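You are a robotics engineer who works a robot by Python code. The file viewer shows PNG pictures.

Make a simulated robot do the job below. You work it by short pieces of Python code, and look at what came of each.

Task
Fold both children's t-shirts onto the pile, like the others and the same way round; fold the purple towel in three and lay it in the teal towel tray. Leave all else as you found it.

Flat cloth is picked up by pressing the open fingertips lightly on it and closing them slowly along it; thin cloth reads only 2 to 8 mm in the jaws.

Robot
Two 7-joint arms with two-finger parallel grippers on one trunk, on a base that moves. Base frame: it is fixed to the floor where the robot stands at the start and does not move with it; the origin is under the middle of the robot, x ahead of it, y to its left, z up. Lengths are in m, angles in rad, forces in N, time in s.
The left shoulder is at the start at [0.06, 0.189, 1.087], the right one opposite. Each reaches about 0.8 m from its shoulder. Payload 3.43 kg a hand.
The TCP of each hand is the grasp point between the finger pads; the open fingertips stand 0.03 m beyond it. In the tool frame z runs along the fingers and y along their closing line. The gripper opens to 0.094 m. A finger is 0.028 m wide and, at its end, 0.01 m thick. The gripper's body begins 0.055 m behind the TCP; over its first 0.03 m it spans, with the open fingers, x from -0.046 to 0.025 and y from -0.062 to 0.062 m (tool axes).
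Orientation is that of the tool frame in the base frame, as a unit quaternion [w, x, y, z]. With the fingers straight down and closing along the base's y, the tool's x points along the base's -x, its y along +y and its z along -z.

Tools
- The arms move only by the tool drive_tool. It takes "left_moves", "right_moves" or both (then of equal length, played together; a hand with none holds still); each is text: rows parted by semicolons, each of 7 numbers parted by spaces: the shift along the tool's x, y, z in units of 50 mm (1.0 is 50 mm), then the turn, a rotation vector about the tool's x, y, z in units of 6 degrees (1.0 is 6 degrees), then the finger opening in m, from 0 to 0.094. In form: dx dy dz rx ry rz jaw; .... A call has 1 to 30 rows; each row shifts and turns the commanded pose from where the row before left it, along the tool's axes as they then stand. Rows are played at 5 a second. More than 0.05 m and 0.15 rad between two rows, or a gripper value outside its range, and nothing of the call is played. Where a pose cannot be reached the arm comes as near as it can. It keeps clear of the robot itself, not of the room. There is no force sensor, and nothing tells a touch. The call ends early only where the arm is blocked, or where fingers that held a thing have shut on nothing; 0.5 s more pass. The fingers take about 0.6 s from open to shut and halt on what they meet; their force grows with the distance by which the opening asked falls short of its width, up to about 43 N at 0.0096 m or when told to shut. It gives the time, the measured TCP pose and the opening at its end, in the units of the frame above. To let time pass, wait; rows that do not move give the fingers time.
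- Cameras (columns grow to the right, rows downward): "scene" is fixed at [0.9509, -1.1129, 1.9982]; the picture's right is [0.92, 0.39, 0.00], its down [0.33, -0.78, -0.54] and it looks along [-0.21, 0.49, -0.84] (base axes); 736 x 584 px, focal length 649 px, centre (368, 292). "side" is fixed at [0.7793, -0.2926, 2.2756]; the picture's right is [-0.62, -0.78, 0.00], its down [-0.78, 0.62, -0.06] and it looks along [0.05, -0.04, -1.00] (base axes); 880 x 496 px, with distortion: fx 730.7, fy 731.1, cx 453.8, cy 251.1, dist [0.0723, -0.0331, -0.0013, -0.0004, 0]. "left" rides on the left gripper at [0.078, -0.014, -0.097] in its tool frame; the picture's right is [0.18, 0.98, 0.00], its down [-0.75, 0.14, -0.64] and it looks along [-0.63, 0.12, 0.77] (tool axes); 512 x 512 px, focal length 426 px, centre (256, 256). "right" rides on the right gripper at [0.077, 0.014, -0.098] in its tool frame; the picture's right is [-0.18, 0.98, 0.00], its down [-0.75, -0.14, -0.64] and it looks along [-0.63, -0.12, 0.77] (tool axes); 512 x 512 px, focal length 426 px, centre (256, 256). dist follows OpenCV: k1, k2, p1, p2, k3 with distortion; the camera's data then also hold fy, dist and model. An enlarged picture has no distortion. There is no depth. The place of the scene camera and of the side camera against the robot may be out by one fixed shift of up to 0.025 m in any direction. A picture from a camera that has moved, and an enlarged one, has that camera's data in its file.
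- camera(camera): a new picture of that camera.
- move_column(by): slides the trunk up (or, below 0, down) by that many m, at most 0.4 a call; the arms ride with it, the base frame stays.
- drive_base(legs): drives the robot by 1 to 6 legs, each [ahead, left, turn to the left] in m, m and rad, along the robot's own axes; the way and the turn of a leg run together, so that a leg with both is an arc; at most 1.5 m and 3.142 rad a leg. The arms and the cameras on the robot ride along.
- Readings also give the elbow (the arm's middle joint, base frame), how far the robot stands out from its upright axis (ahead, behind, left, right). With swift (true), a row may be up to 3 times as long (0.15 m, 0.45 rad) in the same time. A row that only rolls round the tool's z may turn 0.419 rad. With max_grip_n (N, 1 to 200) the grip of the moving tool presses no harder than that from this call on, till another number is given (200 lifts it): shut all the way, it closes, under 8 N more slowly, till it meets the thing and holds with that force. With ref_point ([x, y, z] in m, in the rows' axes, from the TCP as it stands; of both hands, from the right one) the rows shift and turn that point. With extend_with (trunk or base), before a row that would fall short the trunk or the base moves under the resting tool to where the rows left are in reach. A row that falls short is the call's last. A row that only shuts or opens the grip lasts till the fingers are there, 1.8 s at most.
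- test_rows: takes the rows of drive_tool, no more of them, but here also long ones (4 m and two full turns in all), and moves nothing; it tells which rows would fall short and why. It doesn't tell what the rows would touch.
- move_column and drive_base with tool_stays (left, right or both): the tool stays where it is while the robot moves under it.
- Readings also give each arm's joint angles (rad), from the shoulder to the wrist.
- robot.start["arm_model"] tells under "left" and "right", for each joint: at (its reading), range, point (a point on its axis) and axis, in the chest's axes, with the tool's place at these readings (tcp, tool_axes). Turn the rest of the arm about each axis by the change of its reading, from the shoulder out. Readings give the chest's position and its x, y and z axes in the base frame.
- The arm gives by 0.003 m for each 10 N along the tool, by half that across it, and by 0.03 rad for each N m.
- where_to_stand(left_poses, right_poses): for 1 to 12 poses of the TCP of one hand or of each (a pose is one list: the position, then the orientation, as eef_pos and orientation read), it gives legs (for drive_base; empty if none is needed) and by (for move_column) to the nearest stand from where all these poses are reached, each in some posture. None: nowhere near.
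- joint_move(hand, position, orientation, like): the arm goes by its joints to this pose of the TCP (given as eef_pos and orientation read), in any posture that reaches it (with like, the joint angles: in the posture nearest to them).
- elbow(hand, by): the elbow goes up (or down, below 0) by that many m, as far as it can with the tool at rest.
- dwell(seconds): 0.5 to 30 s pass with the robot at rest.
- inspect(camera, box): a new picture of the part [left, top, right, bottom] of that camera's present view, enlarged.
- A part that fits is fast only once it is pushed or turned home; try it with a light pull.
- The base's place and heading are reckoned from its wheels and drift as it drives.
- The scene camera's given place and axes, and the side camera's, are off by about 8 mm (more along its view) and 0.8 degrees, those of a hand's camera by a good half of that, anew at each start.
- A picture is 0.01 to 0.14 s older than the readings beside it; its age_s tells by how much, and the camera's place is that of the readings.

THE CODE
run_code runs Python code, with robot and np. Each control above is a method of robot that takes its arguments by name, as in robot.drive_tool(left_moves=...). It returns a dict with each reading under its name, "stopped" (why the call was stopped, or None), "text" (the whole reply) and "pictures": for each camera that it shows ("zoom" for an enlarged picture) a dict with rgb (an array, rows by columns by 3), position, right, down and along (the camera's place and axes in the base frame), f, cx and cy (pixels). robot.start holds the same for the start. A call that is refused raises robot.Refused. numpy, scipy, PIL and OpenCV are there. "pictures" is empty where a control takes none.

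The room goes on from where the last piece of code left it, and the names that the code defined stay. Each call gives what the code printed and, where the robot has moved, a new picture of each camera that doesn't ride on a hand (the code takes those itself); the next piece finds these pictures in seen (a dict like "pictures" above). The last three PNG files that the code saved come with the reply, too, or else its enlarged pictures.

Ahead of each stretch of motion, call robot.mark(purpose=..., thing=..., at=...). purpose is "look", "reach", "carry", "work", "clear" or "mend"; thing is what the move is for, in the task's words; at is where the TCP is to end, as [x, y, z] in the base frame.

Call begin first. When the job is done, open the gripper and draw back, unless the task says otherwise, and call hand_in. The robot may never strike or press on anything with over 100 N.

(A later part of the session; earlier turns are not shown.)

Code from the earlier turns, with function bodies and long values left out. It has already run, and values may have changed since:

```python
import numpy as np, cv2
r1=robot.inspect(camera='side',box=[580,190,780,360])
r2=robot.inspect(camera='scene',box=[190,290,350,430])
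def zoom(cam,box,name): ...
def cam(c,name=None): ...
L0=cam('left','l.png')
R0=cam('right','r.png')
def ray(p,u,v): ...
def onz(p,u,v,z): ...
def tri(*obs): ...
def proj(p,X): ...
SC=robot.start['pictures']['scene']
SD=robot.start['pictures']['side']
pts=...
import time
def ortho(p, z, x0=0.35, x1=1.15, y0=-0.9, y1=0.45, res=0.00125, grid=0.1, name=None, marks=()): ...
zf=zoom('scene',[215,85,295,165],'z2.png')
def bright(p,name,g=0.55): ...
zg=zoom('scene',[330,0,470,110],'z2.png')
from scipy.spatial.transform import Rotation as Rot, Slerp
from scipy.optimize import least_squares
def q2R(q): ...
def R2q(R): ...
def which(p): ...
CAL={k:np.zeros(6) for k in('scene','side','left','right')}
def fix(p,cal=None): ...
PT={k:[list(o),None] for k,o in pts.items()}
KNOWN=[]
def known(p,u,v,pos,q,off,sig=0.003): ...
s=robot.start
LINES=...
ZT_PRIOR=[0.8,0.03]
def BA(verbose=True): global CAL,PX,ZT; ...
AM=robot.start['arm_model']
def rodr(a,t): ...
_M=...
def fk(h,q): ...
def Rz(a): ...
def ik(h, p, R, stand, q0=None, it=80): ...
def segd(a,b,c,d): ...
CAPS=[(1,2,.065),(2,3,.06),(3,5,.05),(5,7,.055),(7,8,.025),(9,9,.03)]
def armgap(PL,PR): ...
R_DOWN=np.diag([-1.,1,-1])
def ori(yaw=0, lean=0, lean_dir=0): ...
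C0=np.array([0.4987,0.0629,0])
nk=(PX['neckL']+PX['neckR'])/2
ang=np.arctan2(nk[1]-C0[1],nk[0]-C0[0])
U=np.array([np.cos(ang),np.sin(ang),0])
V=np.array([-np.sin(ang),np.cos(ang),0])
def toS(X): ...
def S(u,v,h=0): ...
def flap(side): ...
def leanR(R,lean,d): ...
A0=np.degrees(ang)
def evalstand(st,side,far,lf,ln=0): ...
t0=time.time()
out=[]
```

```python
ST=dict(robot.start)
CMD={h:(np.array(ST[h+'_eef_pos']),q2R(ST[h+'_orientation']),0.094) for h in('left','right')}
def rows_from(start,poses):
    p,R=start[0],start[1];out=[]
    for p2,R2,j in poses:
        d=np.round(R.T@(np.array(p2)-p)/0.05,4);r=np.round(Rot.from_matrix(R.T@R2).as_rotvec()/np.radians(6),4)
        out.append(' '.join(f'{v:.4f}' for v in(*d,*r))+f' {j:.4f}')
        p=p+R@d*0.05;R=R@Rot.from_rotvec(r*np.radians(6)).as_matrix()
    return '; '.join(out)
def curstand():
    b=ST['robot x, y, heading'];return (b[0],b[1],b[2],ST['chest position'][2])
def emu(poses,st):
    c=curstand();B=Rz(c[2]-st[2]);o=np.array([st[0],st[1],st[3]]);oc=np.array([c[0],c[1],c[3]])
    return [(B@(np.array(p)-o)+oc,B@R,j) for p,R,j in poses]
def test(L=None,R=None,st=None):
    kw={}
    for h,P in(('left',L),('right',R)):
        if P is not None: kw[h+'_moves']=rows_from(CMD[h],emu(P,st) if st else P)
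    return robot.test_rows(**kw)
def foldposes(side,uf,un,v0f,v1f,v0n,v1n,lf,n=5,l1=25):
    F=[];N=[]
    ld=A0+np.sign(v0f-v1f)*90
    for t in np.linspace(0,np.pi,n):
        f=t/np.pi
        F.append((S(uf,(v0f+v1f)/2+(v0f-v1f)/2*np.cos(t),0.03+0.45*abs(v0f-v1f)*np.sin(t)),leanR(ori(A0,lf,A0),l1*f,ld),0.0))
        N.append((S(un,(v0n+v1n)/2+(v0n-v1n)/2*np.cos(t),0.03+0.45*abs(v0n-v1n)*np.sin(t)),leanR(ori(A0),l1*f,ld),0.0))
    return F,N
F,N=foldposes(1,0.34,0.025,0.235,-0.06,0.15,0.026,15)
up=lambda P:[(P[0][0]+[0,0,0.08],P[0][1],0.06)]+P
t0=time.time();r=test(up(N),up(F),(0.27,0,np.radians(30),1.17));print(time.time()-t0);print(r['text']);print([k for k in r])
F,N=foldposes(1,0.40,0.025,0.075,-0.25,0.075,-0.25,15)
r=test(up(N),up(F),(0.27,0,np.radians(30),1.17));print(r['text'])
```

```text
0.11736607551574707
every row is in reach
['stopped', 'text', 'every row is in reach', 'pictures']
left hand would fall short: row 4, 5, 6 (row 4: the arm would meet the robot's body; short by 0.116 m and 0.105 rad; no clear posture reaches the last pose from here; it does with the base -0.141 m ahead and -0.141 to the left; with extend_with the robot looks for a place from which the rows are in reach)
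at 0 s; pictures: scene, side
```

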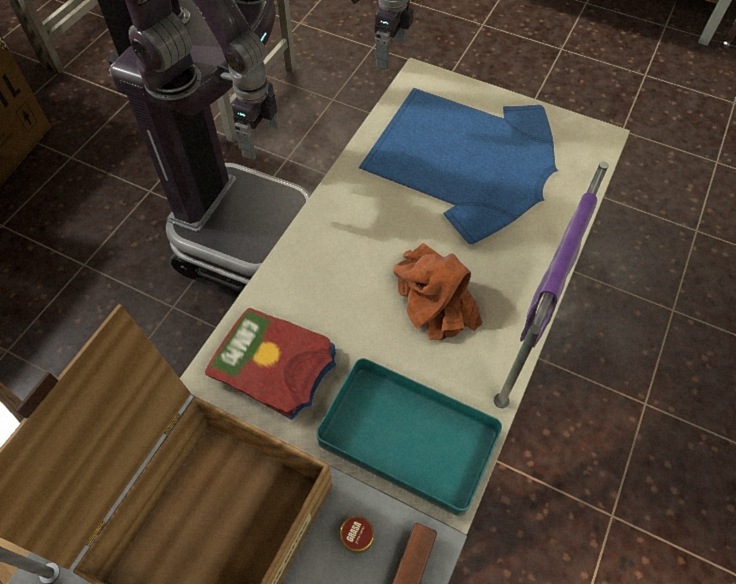

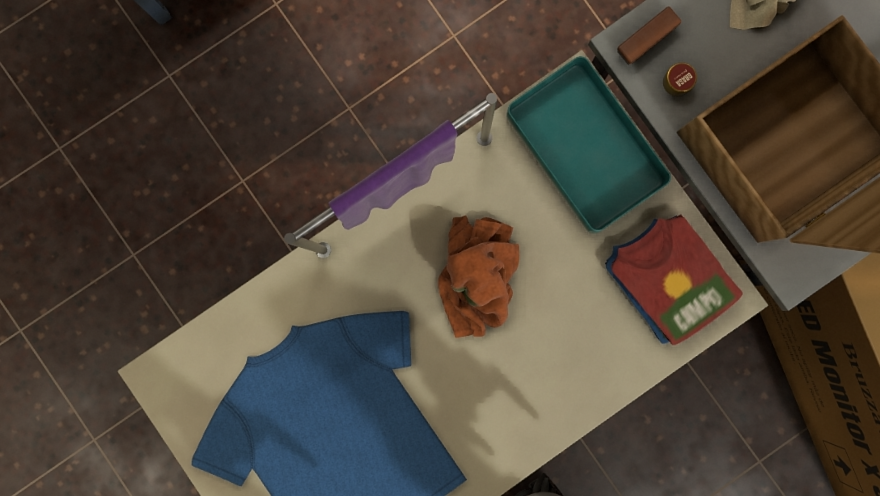

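```python
TA=-0.058
def tabclear(st):
    # least gaps: base to legs/stretchers, column to table edge
    x,y,h=st[:3];B=Rz(h)[:2,:2]
    T=Rz(TA)[:2,:2]
    cs=np.array([[.25,.25],[.25,-.25],[-.24,.25],[-.24,-.25]])
    g=9
    # table frame: a along depth (front edge 0.4295), b along length (left 0.372, right -0.76)
    for b0 in(0.372-0.05,-0.76+0.05):
        for a in np.linspace(0.45,1.05,13):
            P=T@np.array([a,b0]);l=B.T@(P-[x,y]);d=np.linalg.norm(np.maximum(np.abs(l)-[.245,.25],0))-0.025;g=min(g,d)
    col=np.array([[-.06,.14],[-.06,-.14],[-.23,.14],[-.23,-.14]])
    gc=0.4295-max((T.T@(B@c+[x,y]))[0] for c in col)
    return g,gc
def ok(r): return 'every row is in reach' in r['text']
t0=time.time();res=[]
for side in(1,-1):
  for far in('left','right'):
    for hd in([-60,-45,-30,-15] if far=='left' else [15,30,45,60]):
      for x in(0.2,0.26,0.32):
        for y in(-0.3,-0.2,-0.1,0,0.1,0.2,0.3):
          st=(x,y,np.radians(hd));g=tabclear(st)
          if min(g)<0.02: continue
          for cz in(1.17,1.3):
            got=[]
            for spec in[(0.34,0.025,0.235,-0.06,0.15,0.026),(0.40,0.025,0.075,-0.25,0.075,-0.25)]:
                good=None
                for lf in(15,30):
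                    F,N=foldposes(side,spec[0],spec[1],*[side*v for v in spec[2:]],lf)
                    if ik(far,F[0][0],F[0][1],st+(cz,),None,40)[1]>0.01 or ik(far,F[-1][0],F[-1][1],st+(cz,),None,40)[1]>0.01: continue
                    L,R=(up(F),up(N)) if far=='left' else (up(N),up(F))
                    if ok(test(L,R,st+(cz,))): good=lf;break
                got.append(good)
            if any(got): res.append((side,far,hd,x,y,cz,got,np.round(g,2)))
print(time.time()-t0)
for o in res:
    if o[6][1]: print(o)
print('flap only',[(o[0],o[1][0],*o[2:6],o[6][0]) for o in res if not o[6][1]])
```

```text
458.7252411842346
flap only [(1, 'l', -15, 0.2, 0, 1.17, 30), (1, 'r', 30, 0.2, 0.1, 1.17, 15), (1, 'r', 30, 0.26, 0, 1.17, 30), (1, 'r', 45, 0.2, 0, 1.17, 15), (1, 'r', 45, 0.32, -0.1, 1.17, 15), (1, 'r', 60, 0.2, -0.1, 1.17, 30), (1, 'r', 60, 0.26, -0.1, 1.17, 15), (-1, 'l', -45, 0.2, 0.1, 1.17, 15), (-1, 'l', -30, 0.2, 0, 1.17, 15), (-1, 'l', -30, 0.2, 0.1, 1.17, 30), (-1, 'l', -15, 0.2, 0, 1.17, 30), (-1, 'l', -15, 0.26, 0, 1.17, 15), (-1, 'r', 15, 0.2, 0.1, 1.17, 30)]
at 0 s; pictures: scene, side
```

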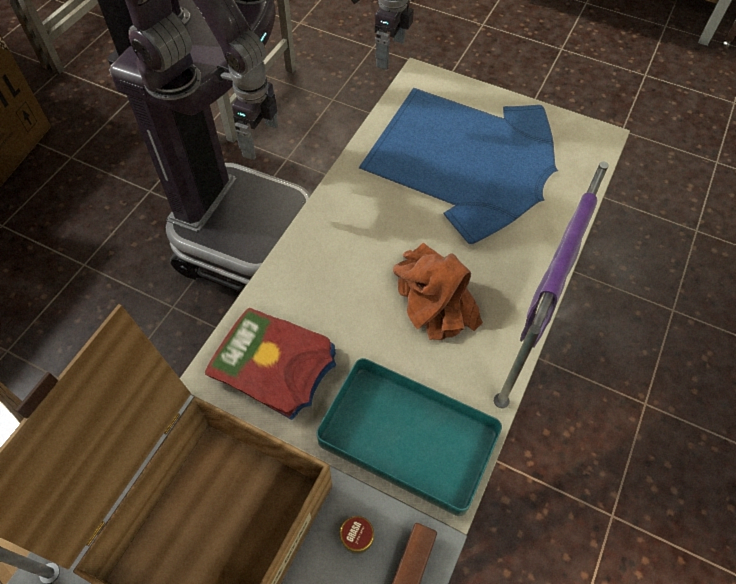

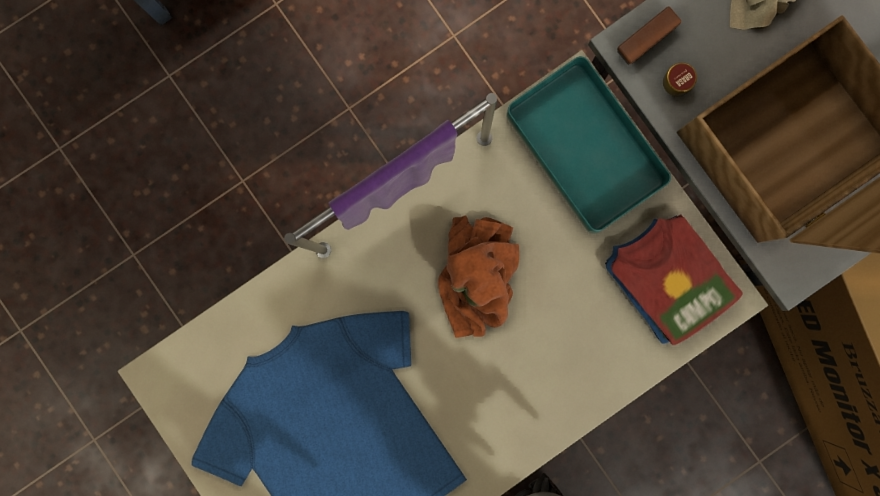

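```python
t0=time.time()
def short(r):
    t=r['text']
    if ok(r): return 'OK'
    import re
    return ' | '.join(m[0][0]+' '+m[1]+' '+m[2][:60] for m in re.findall(r'(left|right) hand would fall short: row ([\d, ]+) \(row \d+: ([^)]*)\)',t)) or t[:150]
for st in[(0.24,0.03,30),(0.27,0.0,30),(0.27,-0.03,37),(0.30,-0.06,37),(0.24,-0.03,45),(0.28,-0.07,45),(0.32,-0.1,45),(0.28,-0.12,52)]:
    s3=(st[0],st[1],np.radians(st[2]))
    for cz in(1.13,1.2):
        o=[]
        for spec,lf in[((0.34,0.025,0.235,-0.06,0.15,0.026),20),((0.395,0.025,0.075,-0.04,0.075,-0.04),20)]:
            F,N=foldposes(1,*spec,lf)
            o.append(short(test(up(N),up(F),s3+(cz,))))
        print(st,cz,np.round(tabclear(s3),2),o)
print(time.time()-t0)
```

```text
(0.24, 0.03, 30) 1.13 [0.06 0.16] ['OK', "l 5, 6 the arm would meet the robot's body; short by 0.039 m and 0."]
(0.24, 0.03, 30) 1.2 [0.06 0.16] ['OK', "l 6 the arm would meet the robot's body; short by 0.019 m and 0."]
(0.27, 0.0, 30) 1.13 [0.05 0.13] ['OK', "l 4, 5, 6 the arm would meet the robot's body; short by 0.013 m and 0."]
(0.27, 0.0, 30) 1.2 [0.05 0.13] ['OK', "l 6 the arm would meet the robot's body; short by 0.036 m and 0."]
(0.27, -0.03, 37) 1.13 [0.08 0.11] ['OK', "l 5, 6 the arm would meet the robot's body; short by 0.041 m and 0."]
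(0.27, -0.03, 37) 1.2 [0.08 0.11] ['OK', "l 6 the arm would meet the robot's body; short by 0.038 m and 0."]
(0.3, -0.06, 37) 1.13 [0.08 0.08] ['OK', "l 4, 5, 6 the arm would meet the robot's body; short by 0.005 m and 0."]
(0.3, -0.06, 37) 1.2 [0.08 0.08] ['OK', "l 6 the arm would meet the robot's body; short by 0.036 m and 0."]
(0.24, -0.03, 45) 1.13 [0.12 0.12] ['OK', "l 5, 6 the arm would meet the robot's body; short by 0.026 m and 0."]
(0.24, -0.03, 45) 1.2 [0.12 0.12] ['OK', "l 6 the arm would meet the robot's body; short by 0.039 m and 0."]
(0.28, -0.07, 45) 1.13 [0.12 0.08] ['OK', "l 5, 6 the arm would meet the robot's body; short by 0.027 m and 0."]
(0.28, -0.07, 45) 1.2 [0.12 0.08] ['OK', "l 6 the arm would meet the robot's body; short by 0.039 m and 0."]
(0.32, -0.1, 45) 1.13 [0.11 0.04] ['OK', "l 5, 6 the arm would meet the robot's body; short by 0.035 m and 0."]
(0.32, -0.1, 45) 1.2 [0.11 0.04] ['OK', "l 5, 6 the arm would meet the robot's body; short by 0.007 m and 0."]
(0.28, -0.12, 52) 1.13 [0.17 0.06] ['OK', "l 6 the arm would meet the robot's body; short by 0.006 m and 0."]
(0.28, -0.12, 52) 1.2 [0.17 0.06] ['r 2 joint 6 at its end (1 is at the shoulder', "l 6 the arm would meet the robot's body; short by 0.015 m and 0."]
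6.312743663787842
at 0 s; pictures: scene, side
```

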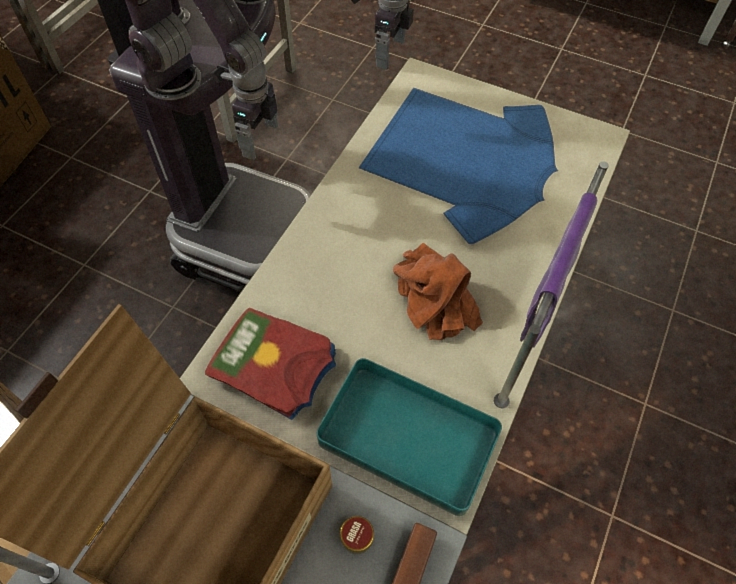

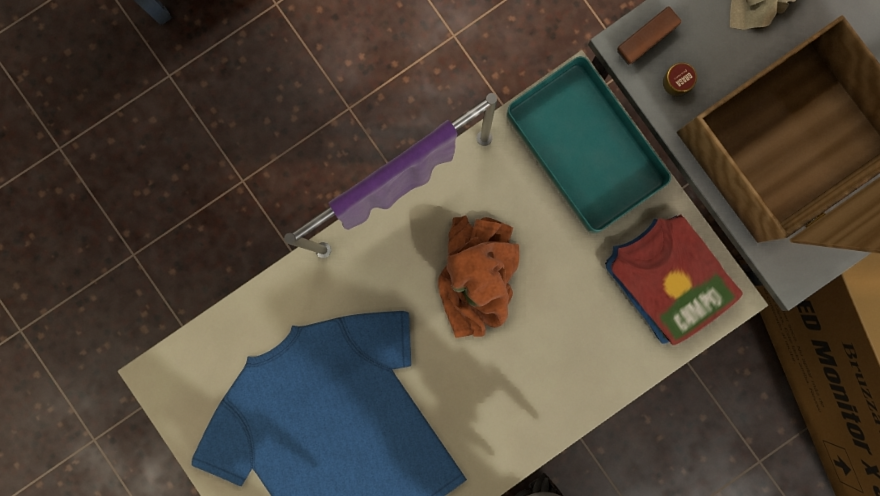

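```python
def foldposes2(uf,un,v0f,v1f,v0n,v1n,lf,ln,n=5,l1=25):
    F,N=foldposes(1,uf,un,v0f,v1f,v0n,v1n,lf,n,l1)
    N=[(p,leanR(ori(A0,ln,A0),l1*i/(n-1),A0+90),j) for i,(p,R,j) in enumerate(N)]
    return F,N
for st in[(0.26,-0.05,42),(0.27,-0.08,45),(0.26,-0.1,50),(0.29,-0.1,48)]:
    s3=(st[0],st[1],np.radians(st[2]))
    for cz in(1.087,1.15):
        o=[]
        for spec,lf,ln in[((0.325,0.025,0.24,-0.065,0.16,0.015),10,0),((0.325,0.025,0.24,-0.065,0.16,0.015),18,0),((0.395,0.03,0.075,-0.03,0.075,-0.03),15,-10)]:
            F,N=foldposes2(*spec,lf,ln,l1=22)
            o.append(short(test(up(N),up(F),s3+(cz,))))
        print(st,cz,np.round(tabclear(s3),2),o)
```

```text
(0.26, -0.05, 42) 1.087 [0.12 0.11] ['r 1, 2 joint 6 at its end (1 is at the shoulder', 'OK', "l 6 the arm would meet the robot's body; short by 0.024 m and 0."]
(0.26, -0.05, 42) 1.15 [0.12 0.11] ['r 2 joint 6 at its end (1 is at the shoulder', 'OK', 'OK']
(0.27, -0.08, 45) 1.087 [0.14 0.09] ['r 1, 2 joint 6 at its end (1 is at the shoulder', 'OK', "l 6 the arm would meet the robot's body; short by 0.009 m and 0."]
(0.27, -0.08, 45) 1.15 [0.14 0.09] ['r 1, 2 joint 6 at its end (1 is at the shoulder', 'OK', 'OK']
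(0.26, -0.1, 50) 1.087 [0.17 0.09] ['r 1, 2 joint 6 at its end (1 is at the shoulder', 'r 1 joint 6 at its end (1 is at the shoulder', 'OK']
(0.26, -0.1, 50) 1.15 [0.17 0.09] ['r 1, 2 joint 6 at its end (1 is at the shoulder', 'OK', 'OK']
(0.29, -0.1, 48) 1.087 [0.14 0.06] ['r 1, 2 joint 6 at its end (1 is at the shoulder', 'OK', "l 6 the arm would meet the robot's body; short by 0.017 m and 0."]
(0.29, -0.1, 48) 1.15 [0.14 0.06] ['r 1, 2 joint 6 at its end (1 is at the shoulder', 'OK', 'OK']
at 0 s; pictures: scene, side
```

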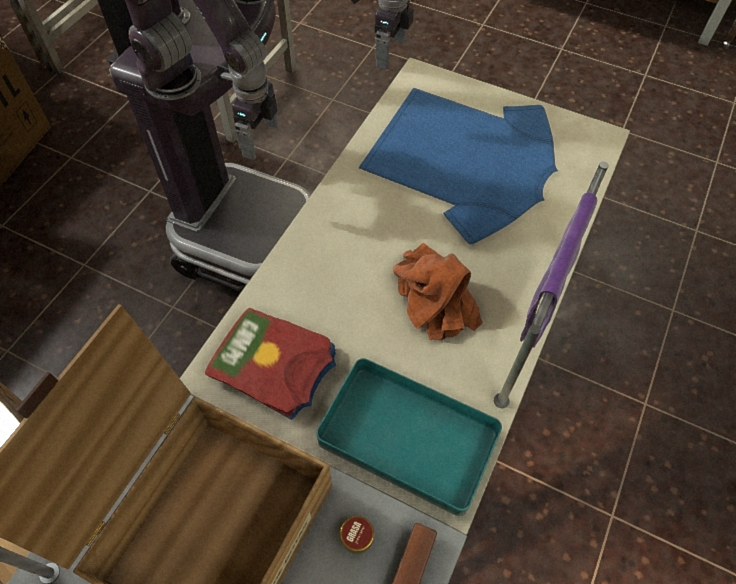

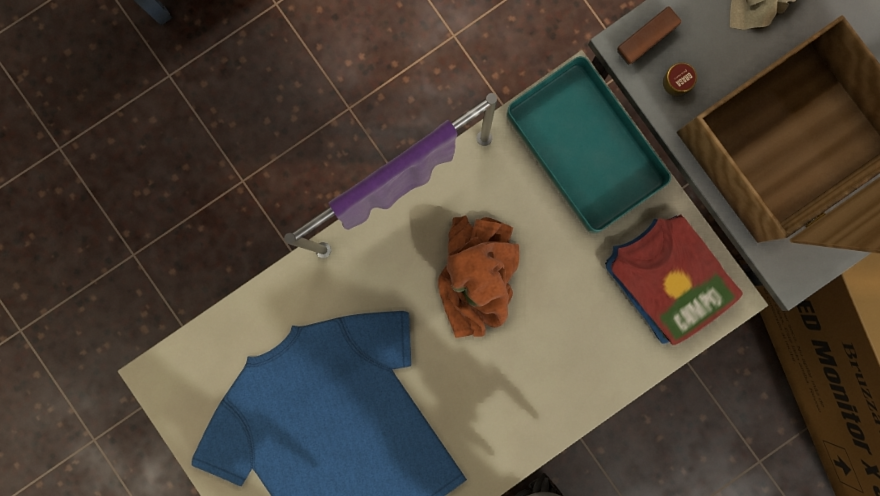

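```python
from scipy.interpolate import PchipInterpolator, CubicSpline
from scipy.spatial.transform import RotationSpline
def upd(r,resync=()):
    for k,v in r.items():
        if k not in('pictures',): ST[k]=v
    for h in resync: CMD[h]=(np.array(ST[h+'_eef_pos']),q2R(ST[h+'_orientation']),CMD[h][2])
def meas(h): return np.array(ST[h+'_eef_pos']),q2R(ST[h+'_orientation'])
def report():
    print('t',ST['time'],'stopped',ST['stopped'],'base',ST['robot x, y, heading'],'chest z',ST['chest position'][2])
    for h in('left','right'):
        p,R=meas(h);print(h,p,'err mm',np.round((p-CMD[h][0])*1000,1),'ang',round(float(np.degrees(Rot.from_matrix(R.T@CMD[h][1]).magnitude())),1),'jaw',ST[h+'_gripper_width'],'q',ST[h+'_joint angles'])
def base_to(x,y,hd,**kw):
    c=curstand();dh=np.radians(hd)-c[2];d=Rz(-c[2]-dh/2)[:2,:2]@(np.array([x,y])-c[:2])/np.sinc(dh/2/np.pi)
    r=robot.drive_base(legs=[[float(d[0]),float(d[1]),float(dh)]],**kw);upd(r,('left','right'));return r
def column(by,**kw):
    r=robot.move_column(by=float(by),**kw);upd(r,('left','right'));return r
def plan(L=None,R=None,v=0.2,w=0.6,smooth=True,ease=True,nmin=2):
    W={h:[CMD[h]]+[(np.array(p,float),Rm,j) for p,Rm,j in P] for h,P in(('left',L),('right',R)) if P is not None}
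    n=len(next(iter(W.values())));assert all(len(x)==n for x in W.values())
    vs=np.broadcast_to(v,(n-1,))
    dt=[max(max(np.linalg.norm(x[i+1][0]-x[i][0])/vs[i],Rot.from_matrix(x[i][1].T@x[i+1][1]).magnitude()/w,abs(x[i+1][2]-x[i][2])/0.15,0.02) for x in W.values()) for i in range(n-1)]
    T=np.concatenate([[0],np.cumsum(dt)])
    N=max(nmin,int(np.ceil(T[-1]/0.2))+(1 if ease else 0))
    while True:
        wts=np.ones(N)
        if ease and N>=4: wts[0]=0.55;wts[-1]=0.45
        ts=np.minimum(np.cumsum(wts)/wts.sum()*T[-1],T[-1]);out={};good=True
        for h,x in W.items():
            P=np.array([a[0] for a in x])
            ps=PchipInterpolator(T,P)(ts) if smooth and n>2 else np.stack([np.interp(ts,T,P[:,k]) for k in range(3)],1)
            Rs=Slerp(T,Rot.from_matrix([a[1] for a in x]))(ts).as_matrix();js=np.interp(ts,T,[a[2] for a in x])
            out[h]=list(zip(ps,Rs,js));prev=x[0]
            for a in out[h]:
                if np.linalg.norm(a[0]-prev[0])>0.049 or Rot.from_matrix(prev[1].T@a[1]).magnitude()>0.147: good=False
                prev=a
        if good: return out
        N+=1
def check(out):
    hs=list(out);n=len(out[hs[0]]);idx=np.unique(np.round(np.linspace(0,n-1,min(n,30))).astype(int))
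    return robot.test_rows(**{h+'_moves':rows_from(CMD[h],[out[h][i] for i in idx]) for h in hs})
def play(out,force=False,**kw):
    if not force:
        r=check(out)
        if not ok(r): print('NOT PLAYED:',r['text']);return False
    hs=list(out);n=len(out[hs[0]]);k=int(np.ceil(n/30));m=int(np.ceil(n/k))
    for i in range(0,n,m):
        r=robot.drive_tool(**{h+'_moves':rows_from(CMD[h],out[h][i:i+m]) for h in hs},**kw)
        for h in hs: CMD[h]=out[h][i:i+m][-1]
        upd(r)
        if r['stopped']: print('STOPPED',r['text']);upd(r,hs);return False
    return True
def go(L=None,R=None,force=False,kw={},**k):
    return play(plan(L,R,**k),force,**kw)
def mark(purpose,thing,at): robot.mark(purpose=purpose,thing=thing,at=[float(a) for a in at])
def hcam(h,name=None):
    p=cam(h);p['hand']=h
    if name: bright(p,name,0.75)
    return p
mark('reach','blue t-shirt',S(0.025,0.16,0.03))
r=column(0.063);r=base_to(0.27,-0.06,43);print(r['text']);report()
L1=hcam('left','l.png');R1=hcam('right','r.png')
```

```text
time: 4.2
left_eef_pos: [0.5641, 0.3414, 1.0679]
left_orientation: [0.0, -0.358, 0.934, -0.001]
left_gripper_width: 0.0941
left_joint angles: [-0.201, 0.482, 0.127, 1.574, 0.002, 0.958, 0.201]
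left_elbow: [0.354, 0.218, 1.4011]
right_eef_pos: [0.6851, -0.0346, 1.0465]
right_orientation: [0.003, -0.359, 0.933, -0.001]
right_gripper_width: 0.0941
right_joint angles: [0.258, 0.014, 0.29, 2.204, -0.003, 0.625, -0.255]
right_elbow: [0.514, -0.1221, 1.4501]
trunk travel left (down, up): [-0.722, 0.268]
robot x, y, heading: [0.2682, -0.0612, 0.727]
stands out: [0.53, 0.26, 0.26, 0.32]
chest position: [0.2718, -0.059, 1.1496]
chest axes: [[0.7426, 0.6697, -0.0018], [-0.6697, 0.7426, 0.0006], [0.0017, 0.0008, 1.0]]
t 4.2 stopped None base [0.2682, -0.0612, 0.727] chest z 1.1496
left [0.5641 0.3414 1.0679] err mm [0. 0. 0.] ang 0.0 jaw 0.0941 q [-0.201, 0.482, 0.127, 1.574, 0.002, 0.958, 0.201]
right [ 0.6851 -0.0346  1.0465] err mm [0. 0. 0.] ang 0.0 jaw 0.0941 q [0.258, 0.014, 0.29, 2.204, -0.003, 0.625, -0.255]
at 4 s; pictures: scene, side, l.png, r.png
```

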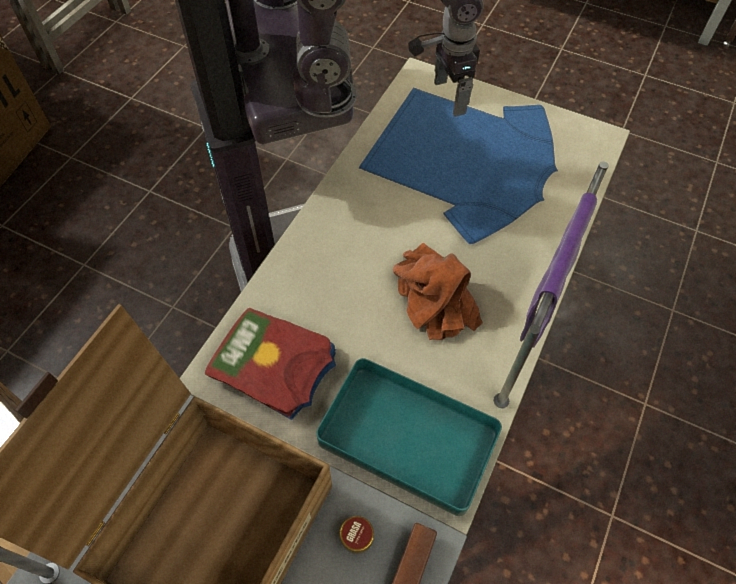

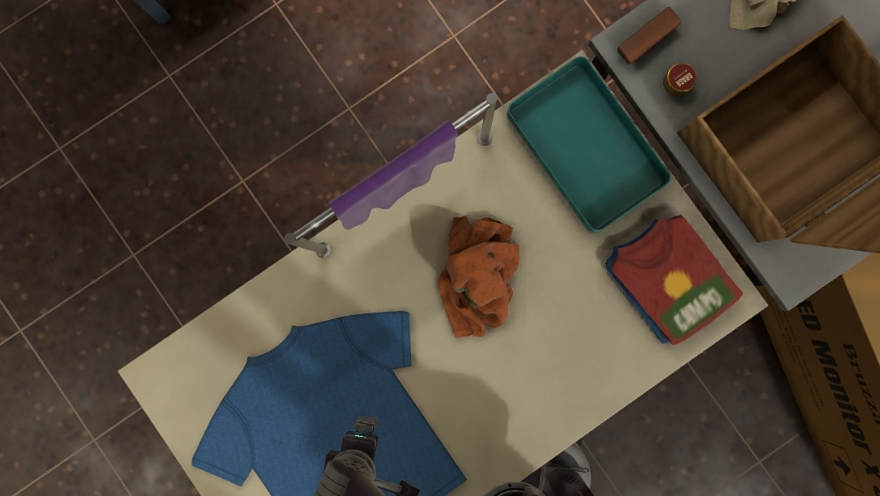

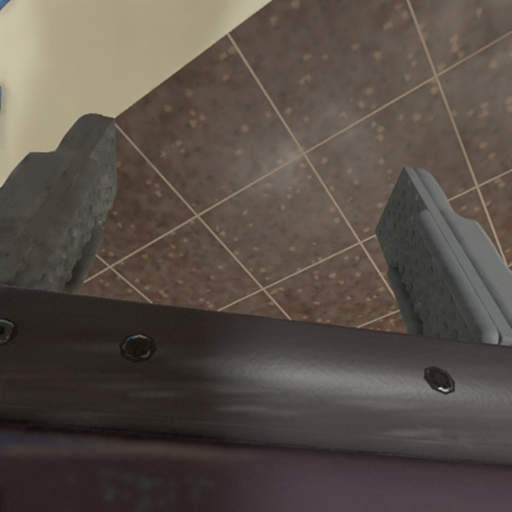

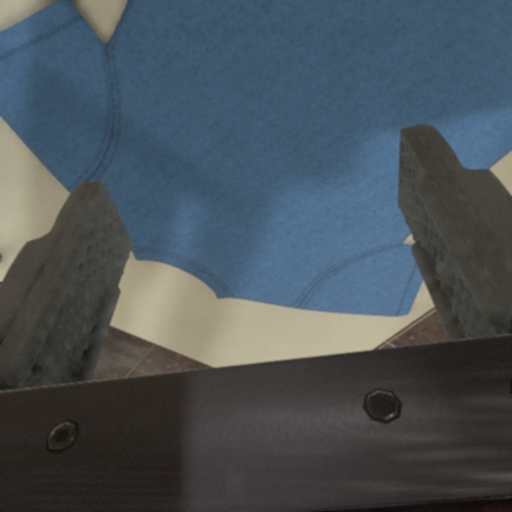

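```python
for k,uv in dict(armpitR=(107,44),neckL=(220,298),slvL_top=(408,315),armpitL=(403,243)).items():
    print(k,proj(fix(R1),PX[k]),uv,(onz(fix(R1),*uv,PX[k][2])-PX[k])*1000)
RF=ori(A0,18,A0);RN=ori(A0)
def tip(p,R): return np.array(p)-0.03*R[:,2]   # TCP for a given fingertip-centre
Lh=tip(S(0.025,0.16,0.07),RN);Rh=tip(S(0.328,0.243,0.07),RF)
mark('reach','blue t-shirt',Lh)
go(L=[(Lh,RN,0.055)],R=[(Rh,RF,0.06)],v=0.22);report()
L2=hcam('left','l.png');R2=hcam('right','r.png')
```

```text
armpitR [120.3325  43.3833] (107, 44) [ 5.8846 -8.7609  0.    ]
neckL [228.675  294.5804] (220, 298) [10.7039 -6.1314 -0.    ]
slvL_top [415.383  311.2459] (408, 315) [ 9.9122 -2.8447  0.    ]
armpitL [410.7672 236.9885] (403, 243) [10.4506 -1.2324  0.    ]
t 7.7 stopped None base [0.2683, -0.0612, 0.727] chest z 1.1496
left [0.532  0.2204 0.8789] err mm [-1.4 -0.7  0.8] ang 0.2 jaw 0.054 q [-0.456, 0.59, 0.447, 1.805, -0.012, 0.302, -0.326]
right [0.8303 0.2854 0.8784] err mm [-1.3 -0.7  1.7] ang 0.3 jaw 0.0588 q [-0.209, 1.236, 0.108, 0.846, -0.365, 0.81, 1.241]
at 8 s; pictures: scene, side, l.png, r.png
```

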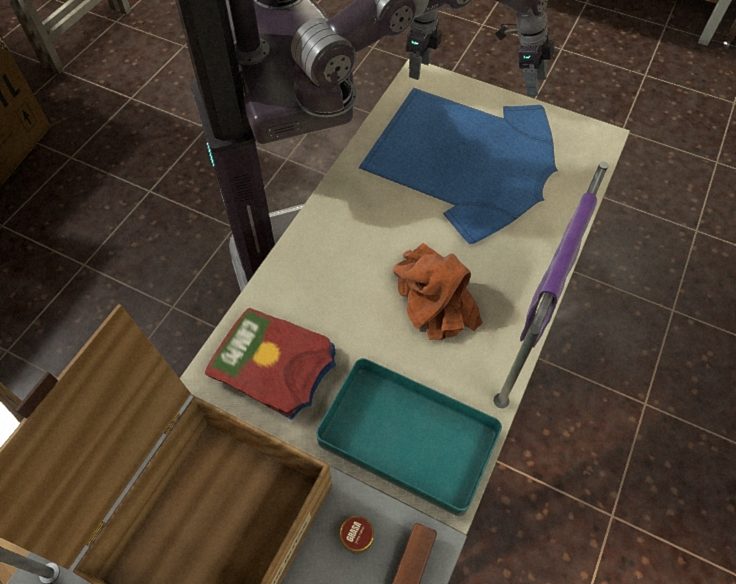

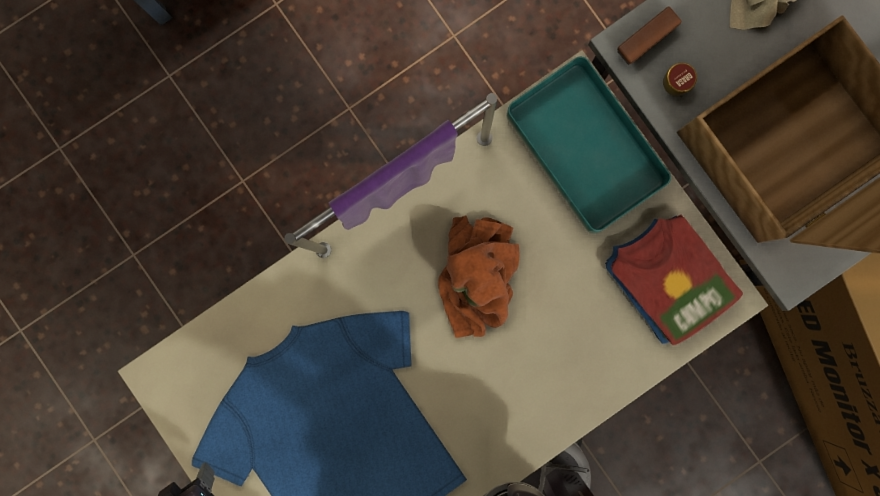

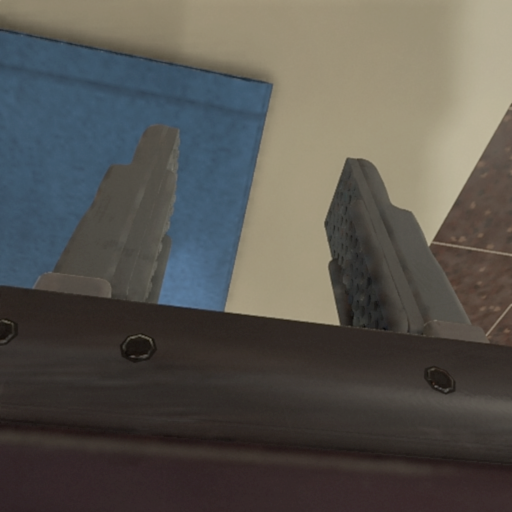

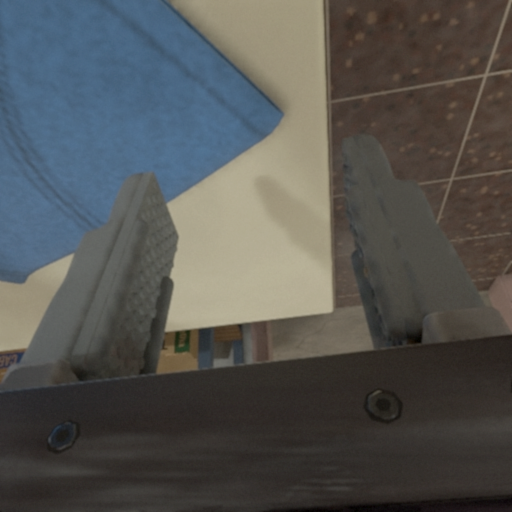

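```python
zh=zoom('scene',[385,30,465,110],'z0.png');zi=zoom('scene',[490,45,580,135],'z1.png')
for h,z in(('left',zh),('right',zi)):
    p,R=meas(h);w=ST[h+'_gripper_width']/2
    print(h,proj(fix(z),p+R@[0,-w-0.01,0.03]),proj(fix(z),p+R@[0,w,0.03]))
for P,obs in((L2,dict(hemL=(272,84))),(R2,dict(slvL_top=(283,114),tableFL=(333,312),neckL=(23,283)))):
    for k,uv in obs.items(): print(k,proj(fix(P),PX[k]),uv,(onz(fix(P),*uv,PX[k][2])-PX[k])*1000)
print(tri((fix(R1),408,315),(fix(R2),279,122)),tri((fix(R1),220,298),(fix(R2),23,283)))
```

```text
left [309.7803 365.2997] [382.8102 259.4878]
right [385.791  339.0469] [442.626  234.1066]
hemL [274.8849  66.4   ] (272, 84) [ 7.4994 -0.1379  0.    ]
slvL_top [287.729  90.871] (283, 114) [11.9544 -4.4258  0.    ]
tableFL [338.1024 299.298 ] (333, 312) [25.9637 -6.8894  0.    ]
neckL [ 24.114  271.7535] (23, 283) [ 13.617  -11.6205   0.    ]
(array([0.8601, 0.2941, 0.7882]), [0.0020880379575938467, 0.0020880379575937613]) (array([0.9575, 0.0817, 0.784 ]), [0.000507295491182676, 0.0005072954911823879])
at 8 s; pictures: z0.png, z1.png
```

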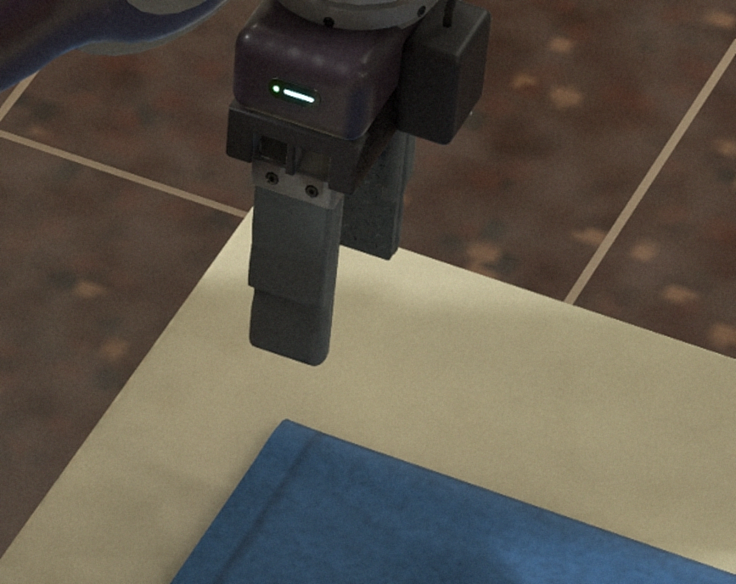

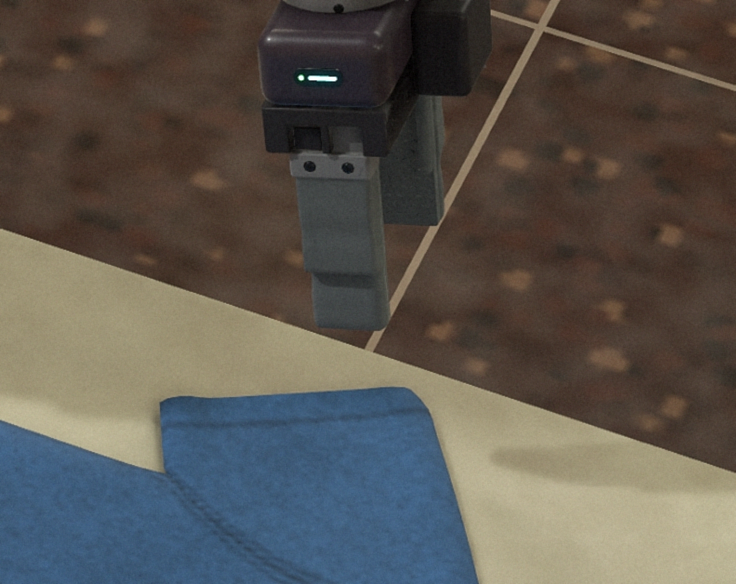

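```python
STANDS=[dict(c=np.zeros(2),o=np.zeros(3)),dict(c=np.array([0.268,-0.061]),o=np.zeros(3))]
def odo(i,o=None):
    s=STANDS[i];o=s['o'] if o is None else o;B=Rz(o[2]);c=np.array([*s['c'],0]);return B,c+np.array([o[0],o[1],0])-B@c
L0['stand']=R0['stand']=0
for P in(L1,R1,L2,R2):P['stand']=1
def fix(p,cal=None,od=None):
    cal=cal or CAL
    if p.get('fixed'): return p
    c=cal[which(p)];B=np.stack([p['right'],p['down'],p['along']],1)
    U_,_,Vt=np.linalg.svd(B);B=U_@Vt
    B2=B@Rot.from_rotvec(c[3:]).as_matrix();pos=np.array(p['position'])+B@c[:3]
    if 'stand' in p:
        M,t=odo(p['stand'],None if od is None else od[p['stand']]);B2=M@B2;pos=M@pos+t
    q=dict(p);q['position']=pos;q['right'],q['down'],q['along']=B2.T;q['fixed']=True
    return q
KNOWN=[k+(0,) for k in KNOWN]
def knownf(z,h,uv,off,sig=0.003):
    p=np.array(ST[h+'_eef_pos']);R=q2R(ST[h+'_orientation']);KNOWN.append((z,*uv,p+R@np.array(off),sig,len(STANDS)-1))
w=ST['left_gripper_width']/2;knownf(zh,'left',(287,358),[0,-w-0.01,0.03])
w=ST['right_gripper_width']/2;knownf(zi,'right',(349,329),[0,-w-0.01,0.03])
PT['armpitR'][0].append((R1,107,44));PT['neckL'][0]+=[(R1,220,298),(R2,23,283)];PT['armpitL'][0].append((R1,403,243))
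PT['slvL_top'][0]+=[(R1,408,315),(R2,279,122)];PT['hemL'][0]+=[(L2,272,84),(zh,286,420)];PT['tableFL'][0].append((R2,333,312))
LINES['left']+=[(L2,511,104),(L2,431,243),(R2,324,5),(R2,329,200),(L1,271,1),(L1,116,119)]
def BA(verbose=True):
    global CAL,ZT,PX
    names=list(PT);ln=list(LINES);ns=len(STANDS)
    X0=[PX[k] if k in PX else tri(*[(fix(p),u,v) for p,u,v in PT[k][0]])[0] for k in names]
    x0=np.concatenate([np.concatenate([CAL[k] for k in('scene','side','left','right')]),np.zeros(3),[ZT],np.ravel(X0),[-0.058,0.43,1.51,0.37],np.ravel([s['o'] for s in STANDS[1:]])])
    i0=28+3*len(names)
    def res(x,lab=None):
        cal={k:x[6*i:6*i+6] for i,k in enumerate(('scene','side','left','right'))}
        od=[np.zeros(3)]+list(x[i0+4:].reshape(-1,3))
        sh=x[24:27];zt=x[27];r=[]
        for k,p in(('scene',SC),('side',SD)):
            B=np.stack([p['right'],p['down'],p['along']],1)
            r+=list((cal[k][:3]-B.T@sh)/np.array([0.005,0.005,0.01]))+list(cal[k][3:]/0.009)
        for k in('left','right'): r+=list(cal[k][:3]/0.003)+list(cal[k][3:]/0.005)
        r+=list(sh/0.012)+[(zt-ZT_PRIOR[0])/ZT_PRIOR[1]]
        for i in range(1,ns): r+=list((od[i]-od[i-1])/[0.01,0.01,0.015])
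        cache={}
        def F(p):
            if id(p) not in cache: cache[id(p)]=fix(p,cal,od)
            return cache[id(p)]
        def pr(p,u,v,X,sig,nm):
            P=F(p);d=np.linalg.norm(X-P['position']);e=(proj(P,X)-[u,v])*d/p['f']
            if lab is not None: lab.append((nm,which(p),np.round(e*1000,1)))
            return list(e/sig)
        for i,k in enumerate(names):
            X=x[28+3*i:31+3*i]
            for p,u,v in PT[k][0]: r+=pr(p,u,v,X,0.002 if p['f']>1000 or 'hand' in p else 0.003,k)
            if PT[k][1] is not None: r.append((X[2]-zt-PT[k][1])/0.002)
        for p,u,v,X,sig,si in KNOWN:
            M,t=odo(si,od[si]);r+=pr(p,u,v,M@X+t,sig,'known%d'%si)
        for j,k in enumerate(ln):
            a,c=x[i0+2*j:][:2]
            for p,u,v in LINES[k]:
                X=onz(F(p),u,v,zt);e=X[0]*np.cos(a)+X[1]*np.sin(a)-c;r.append(e/0.002)
                if lab is not None: lab.append((k,which(p),round(e*1000,1)))
        return np.array(r)
    s=least_squares(res,x0,loss='soft_l1',f_scale=2,x_scale=0.01);x=s.x
    CAL={k:x[6*i:6*i+6] for i,k in enumerate(('scene','side','left','right'))};ZT=x[27]
    PX={k:x[28+3*i:31+3*i] for i,k in enumerate(names)}
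    for i in range(1,ns): setodo(i,x[i0+4:].reshape(-1,3)[i-1])
    cov=np.linalg.inv(s.jac.T@s.jac)
    print('cost',s.cost,'ZT',ZT,'+-',np.sqrt(cov[27,27]),'shift',x[24:27],'lines',x[i0:i0+4],'odo',STANDS[-1]['o']);print(CAL)
    if verbose:
        lab=[];res(x,lab);print([l for l in lab if np.abs(l[2]).max()>2.0])
        for k in PX:print(k,PX[k])
def setodo(i,o):
    M0,t0=odo(i);STANDS[i]['o']=np.array(o);M1,t1=odo(i)
    if i==len(STANDS)-1:
        for h in CMD:
            p,R,j=CMD[h];CMD[h]=(M1@M0.T@(p-t0)+t1,M1@M0.T@R,j)
def meas(h):
    M,t=odo(len(STANDS)-1);return M@np.array(ST[h+'_eef_pos'])+t,M@q2R(ST[h+'_orientation'])
def upd(r,resync=()):
    for k,v in r.items():
        if k not in('pictures',): ST[k]=v
    for h in resync: CMD[h]=(*meas(h),CMD[h][2])
def curstand():
    b=ST['robot x, y, heading'];M,t=odo(len(STANDS)-1);p=M@np.array([b[0],b[1],0])+t
    return (p[0],p[1],b[2]+STANDS[-1]['o'][2],ST['chest position'][2])
def base_to(x,y,hd,**kw):
    c=curstand();dh=np.radians(hd)-c[2];d=Rz(-c[2]-dh/2)[:2,:2]@(np.array([x,y])-c[:2])/np.sinc(dh/2/np.pi)
    r=robot.drive_base(legs=[[float(d[0]),float(d[1]),float(dh)]],**kw)
    b=r['robot x, y, heading'];M,t=odo(len(STANDS)-1);e=M@np.array([b[0],b[1],0])+t-[b[0],b[1],0]
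    STANDS.append(dict(c=np.array(b[:2]),o=np.array([e[0],e[1],STANDS[-1]['o'][2]])))
    upd(r,('left','right'))
    if r['stopped']:print('STOPPED',r['text'])
    return r
def hcam(h,name=None):
    p=cam(h);p['hand']=h;p['stand']=len(STANDS)-1
    if name: bright(p,name,0.75)
    return p
def mark(purpose,thing,at):
    M,t=odo(len(STANDS)-1);robot.mark(purpose=purpose,thing=thing,at=[round(float(a),3) for a in M.T@(np.array(at)-t)])
BA()
C0=(PX['hemL']+PX['hemR'])/2;C0[2]=0;nk=(PX['neckL']+PX['neckR'])/2
ang=np.arctan2(nk[1]-C0[1],nk[0]-C0[0]);A0=np.degrees(ang)
U=np.array([np.cos(ang),np.sin(ang),0]);V=np.array([-np.sin(ang),np.cos(ang),0]);print(C0,A0)
for k in list(PX)[:11]:print(k,toS(PX[k]))
print(toS(onz(fix(L2),272,84,ZT+0.003)),toS(onz(fix(R2),283,114,ZT+0.004)),toS(onz(fix(R2),162,0,ZT+0.004)))
```

```text
cost 15.634063491777386 ZT 0.7806939526241661 +- 0.0019896584548902666 shift [ 0.0025 -0.0169 -0.0032] lines [-0.0594  0.4303  1.5081  0.3723] odo [-0.0059 -0.0012  0.0091]
{'scene': array([-0.0065,  0.0167, -0.0128, -0.0077,  0.0019, -0.004 ]), 'side': array([ 0.0105, -0.0135,  0.0098,  0.0035, -0.002 , -0.0025]), 'left': array([ 0.0009,  0.0035, -0.0004, -0.001 ,  0.0001,  0.002 ]), 'right': array([-0.0009,  0.0002,  0.0027, -0.003 , -0.0021,  0.0008])}
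[('slvL_low', 'scene', array([-0.4,  2.3])), ('known0', 'scene', array([2.6, 1.3])), ('known1', 'scene', array([ 4.4, -0.9]))]
hemR [ 0.4905 -0.1049  0.7842]
slvR_low [ 0.734  -0.1574  0.7849]
armpitR [ 0.7501 -0.1242  0.7845]
neckR [ 0.9463 -0.0211  0.7831]
neckL [0.9519 0.0854 0.7838]
slvL_low [0.7579 0.2474 0.7859]
armpitL [0.7727 0.2109 0.7836]
slvL_top [0.8545 0.2978 0.7862]
slvR_top [ 0.8231 -0.22    0.7851]
tableFL [1.0882 0.3036 0.7818]
hemL [0.5089 0.2279 0.7835]
postL top [ 1.0284 -0.1607  1.0785]
postR top [ 1.0049 -0.5612  1.0791]
postR base [ 1.0031 -0.5621  0.7841]
pile neckL [ 0.6604 -0.6267  0.8123]
pile neckR [ 0.6561 -0.7253  0.8066]
pile botL [ 0.449  -0.5888  0.8179]
pile botR [ 0.4422 -0.7576  0.8166]
pile topR [ 0.6352 -0.7676  0.8067]
tray NL [ 0.7169 -0.608   0.8251]
tray FL [ 1.0125 -0.6256  0.8234]
tray FR [ 1.0019 -0.8107  0.827 ]
tray NR [ 0.7058 -0.7879  0.8287]
[0.4997 0.0615 0.    ] -3.7336022748368856
hemR [ 0.0016 -0.1667]
slvR_low [ 0.248  -0.2032]
armpitR [ 0.2619 -0.169 ]
neckR [ 0.451  -0.0533]
neckL [0.4497 0.0533]
slvL_low [0.2455 0.2023]
armpitL [0.2626 0.1669]
slvL_top [0.3386 0.2589]
slvR_top [ 0.341  -0.2598]
tableFL [0.5715 0.2799]
hemL [-0.0016  0.1667]
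[-0.0026  0.1671] [0.3377 0.2602] [0.2783 0.2231]
at 8 s; pictures: none, as the robot has not moved
```

```python
RF=ori(A0,18,A0);RN=ori(A0)
Lg=tip(S(0.022,0.162,0.0),RN);Rg=tip(S(0.332,0.241,0.003),RF)
mark('reach','blue t-shirt',Lg)
go(L=[(Lg+[0,0,0.015],RN,0.054),(Lg,RN,0.054)],R=[(Rg+[0,0,0.015],RF,0.053),(Rg,RF,0.053)],v=[0.12,0.04]);report()
L3=hcam('left','l.png');R3=hcam('right','r.png')
```

```text
t 9.2 stopped None base [0.2682, -0.0612, 0.727] chest z 1.1499
left [0.5306 0.2209 0.8132] err mm [-1.6 -0.8  2.5] ang 0.4 jaw 0.0538 q [-0.461, 0.785, 0.483, 1.663, -0.009, 0.209, -0.333]
right [0.8362 0.2806 0.8176] err mm [-1.3 -0.3  5.4] ang 0.1 jaw 0.0528 q [-0.18, 1.436, 0.075, 0.693, -0.374, 0.792, 1.232]
at 9 s; pictures: scene, side, l.png, r.png
```

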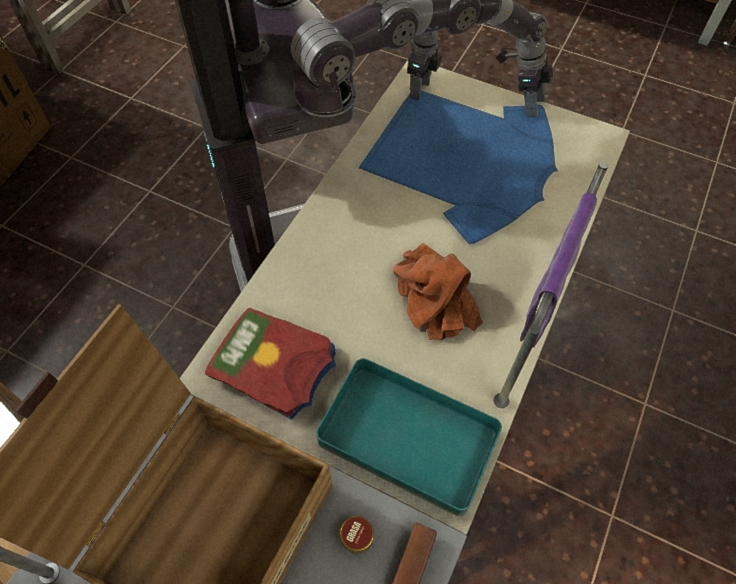

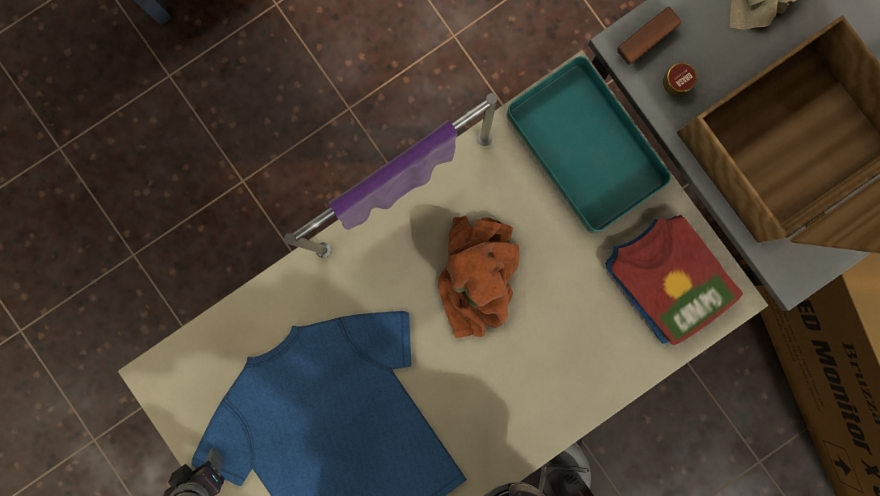

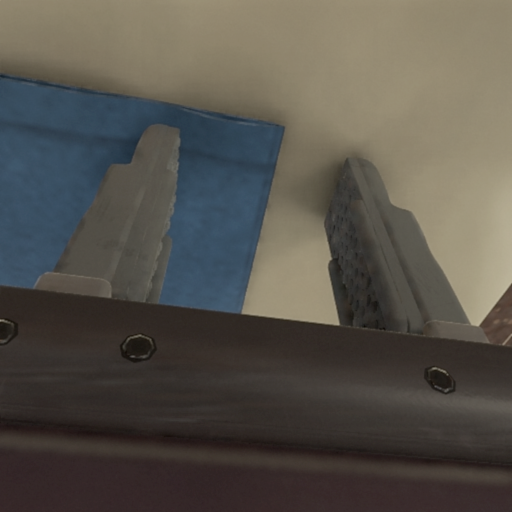

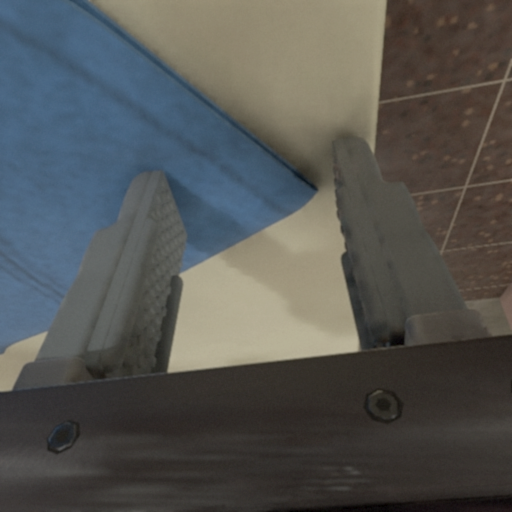

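```python
def pinch(shifts,n=6):
    out={}
    for h,d in shifts.items():
        p,R,j=CMD[h];d=np.array(d)
        out[h]=[(p+d*(i+1)/n,R,j*(1-(i+1)/n)) for i in range(n)]+[(p+d,R,0.0)]*2
    return play(out)
pinch({'left':-0.02*V,'right':-0.02*V+[0,0,0.001]});report()
L3=hcam('left','l.png');R3=hcam('right','r.png');z=zoom('scene',[385,50,585,190],'z0.png')
```

```text
t 10.9 stopped None base [0.2683, -0.0612, 0.727] chest z 1.1497
left [0.5303 0.2014 0.8131] err mm [-0.6 -0.3  2.4] ang 0.3 jaw 0.0038 q [-0.515, 0.77, 0.496, 1.686, -0.019, 0.183, -0.272]
right [0.8349 0.2621 0.8177] err mm [-1.3  1.1  4.5] ang 0.6 jaw 0.0029 q [-0.161, 1.316, 0.164, 0.826, -0.414, 0.686, 1.274]
at 11 s; pictures: scene, side, l.png, r.png, z0.png
```

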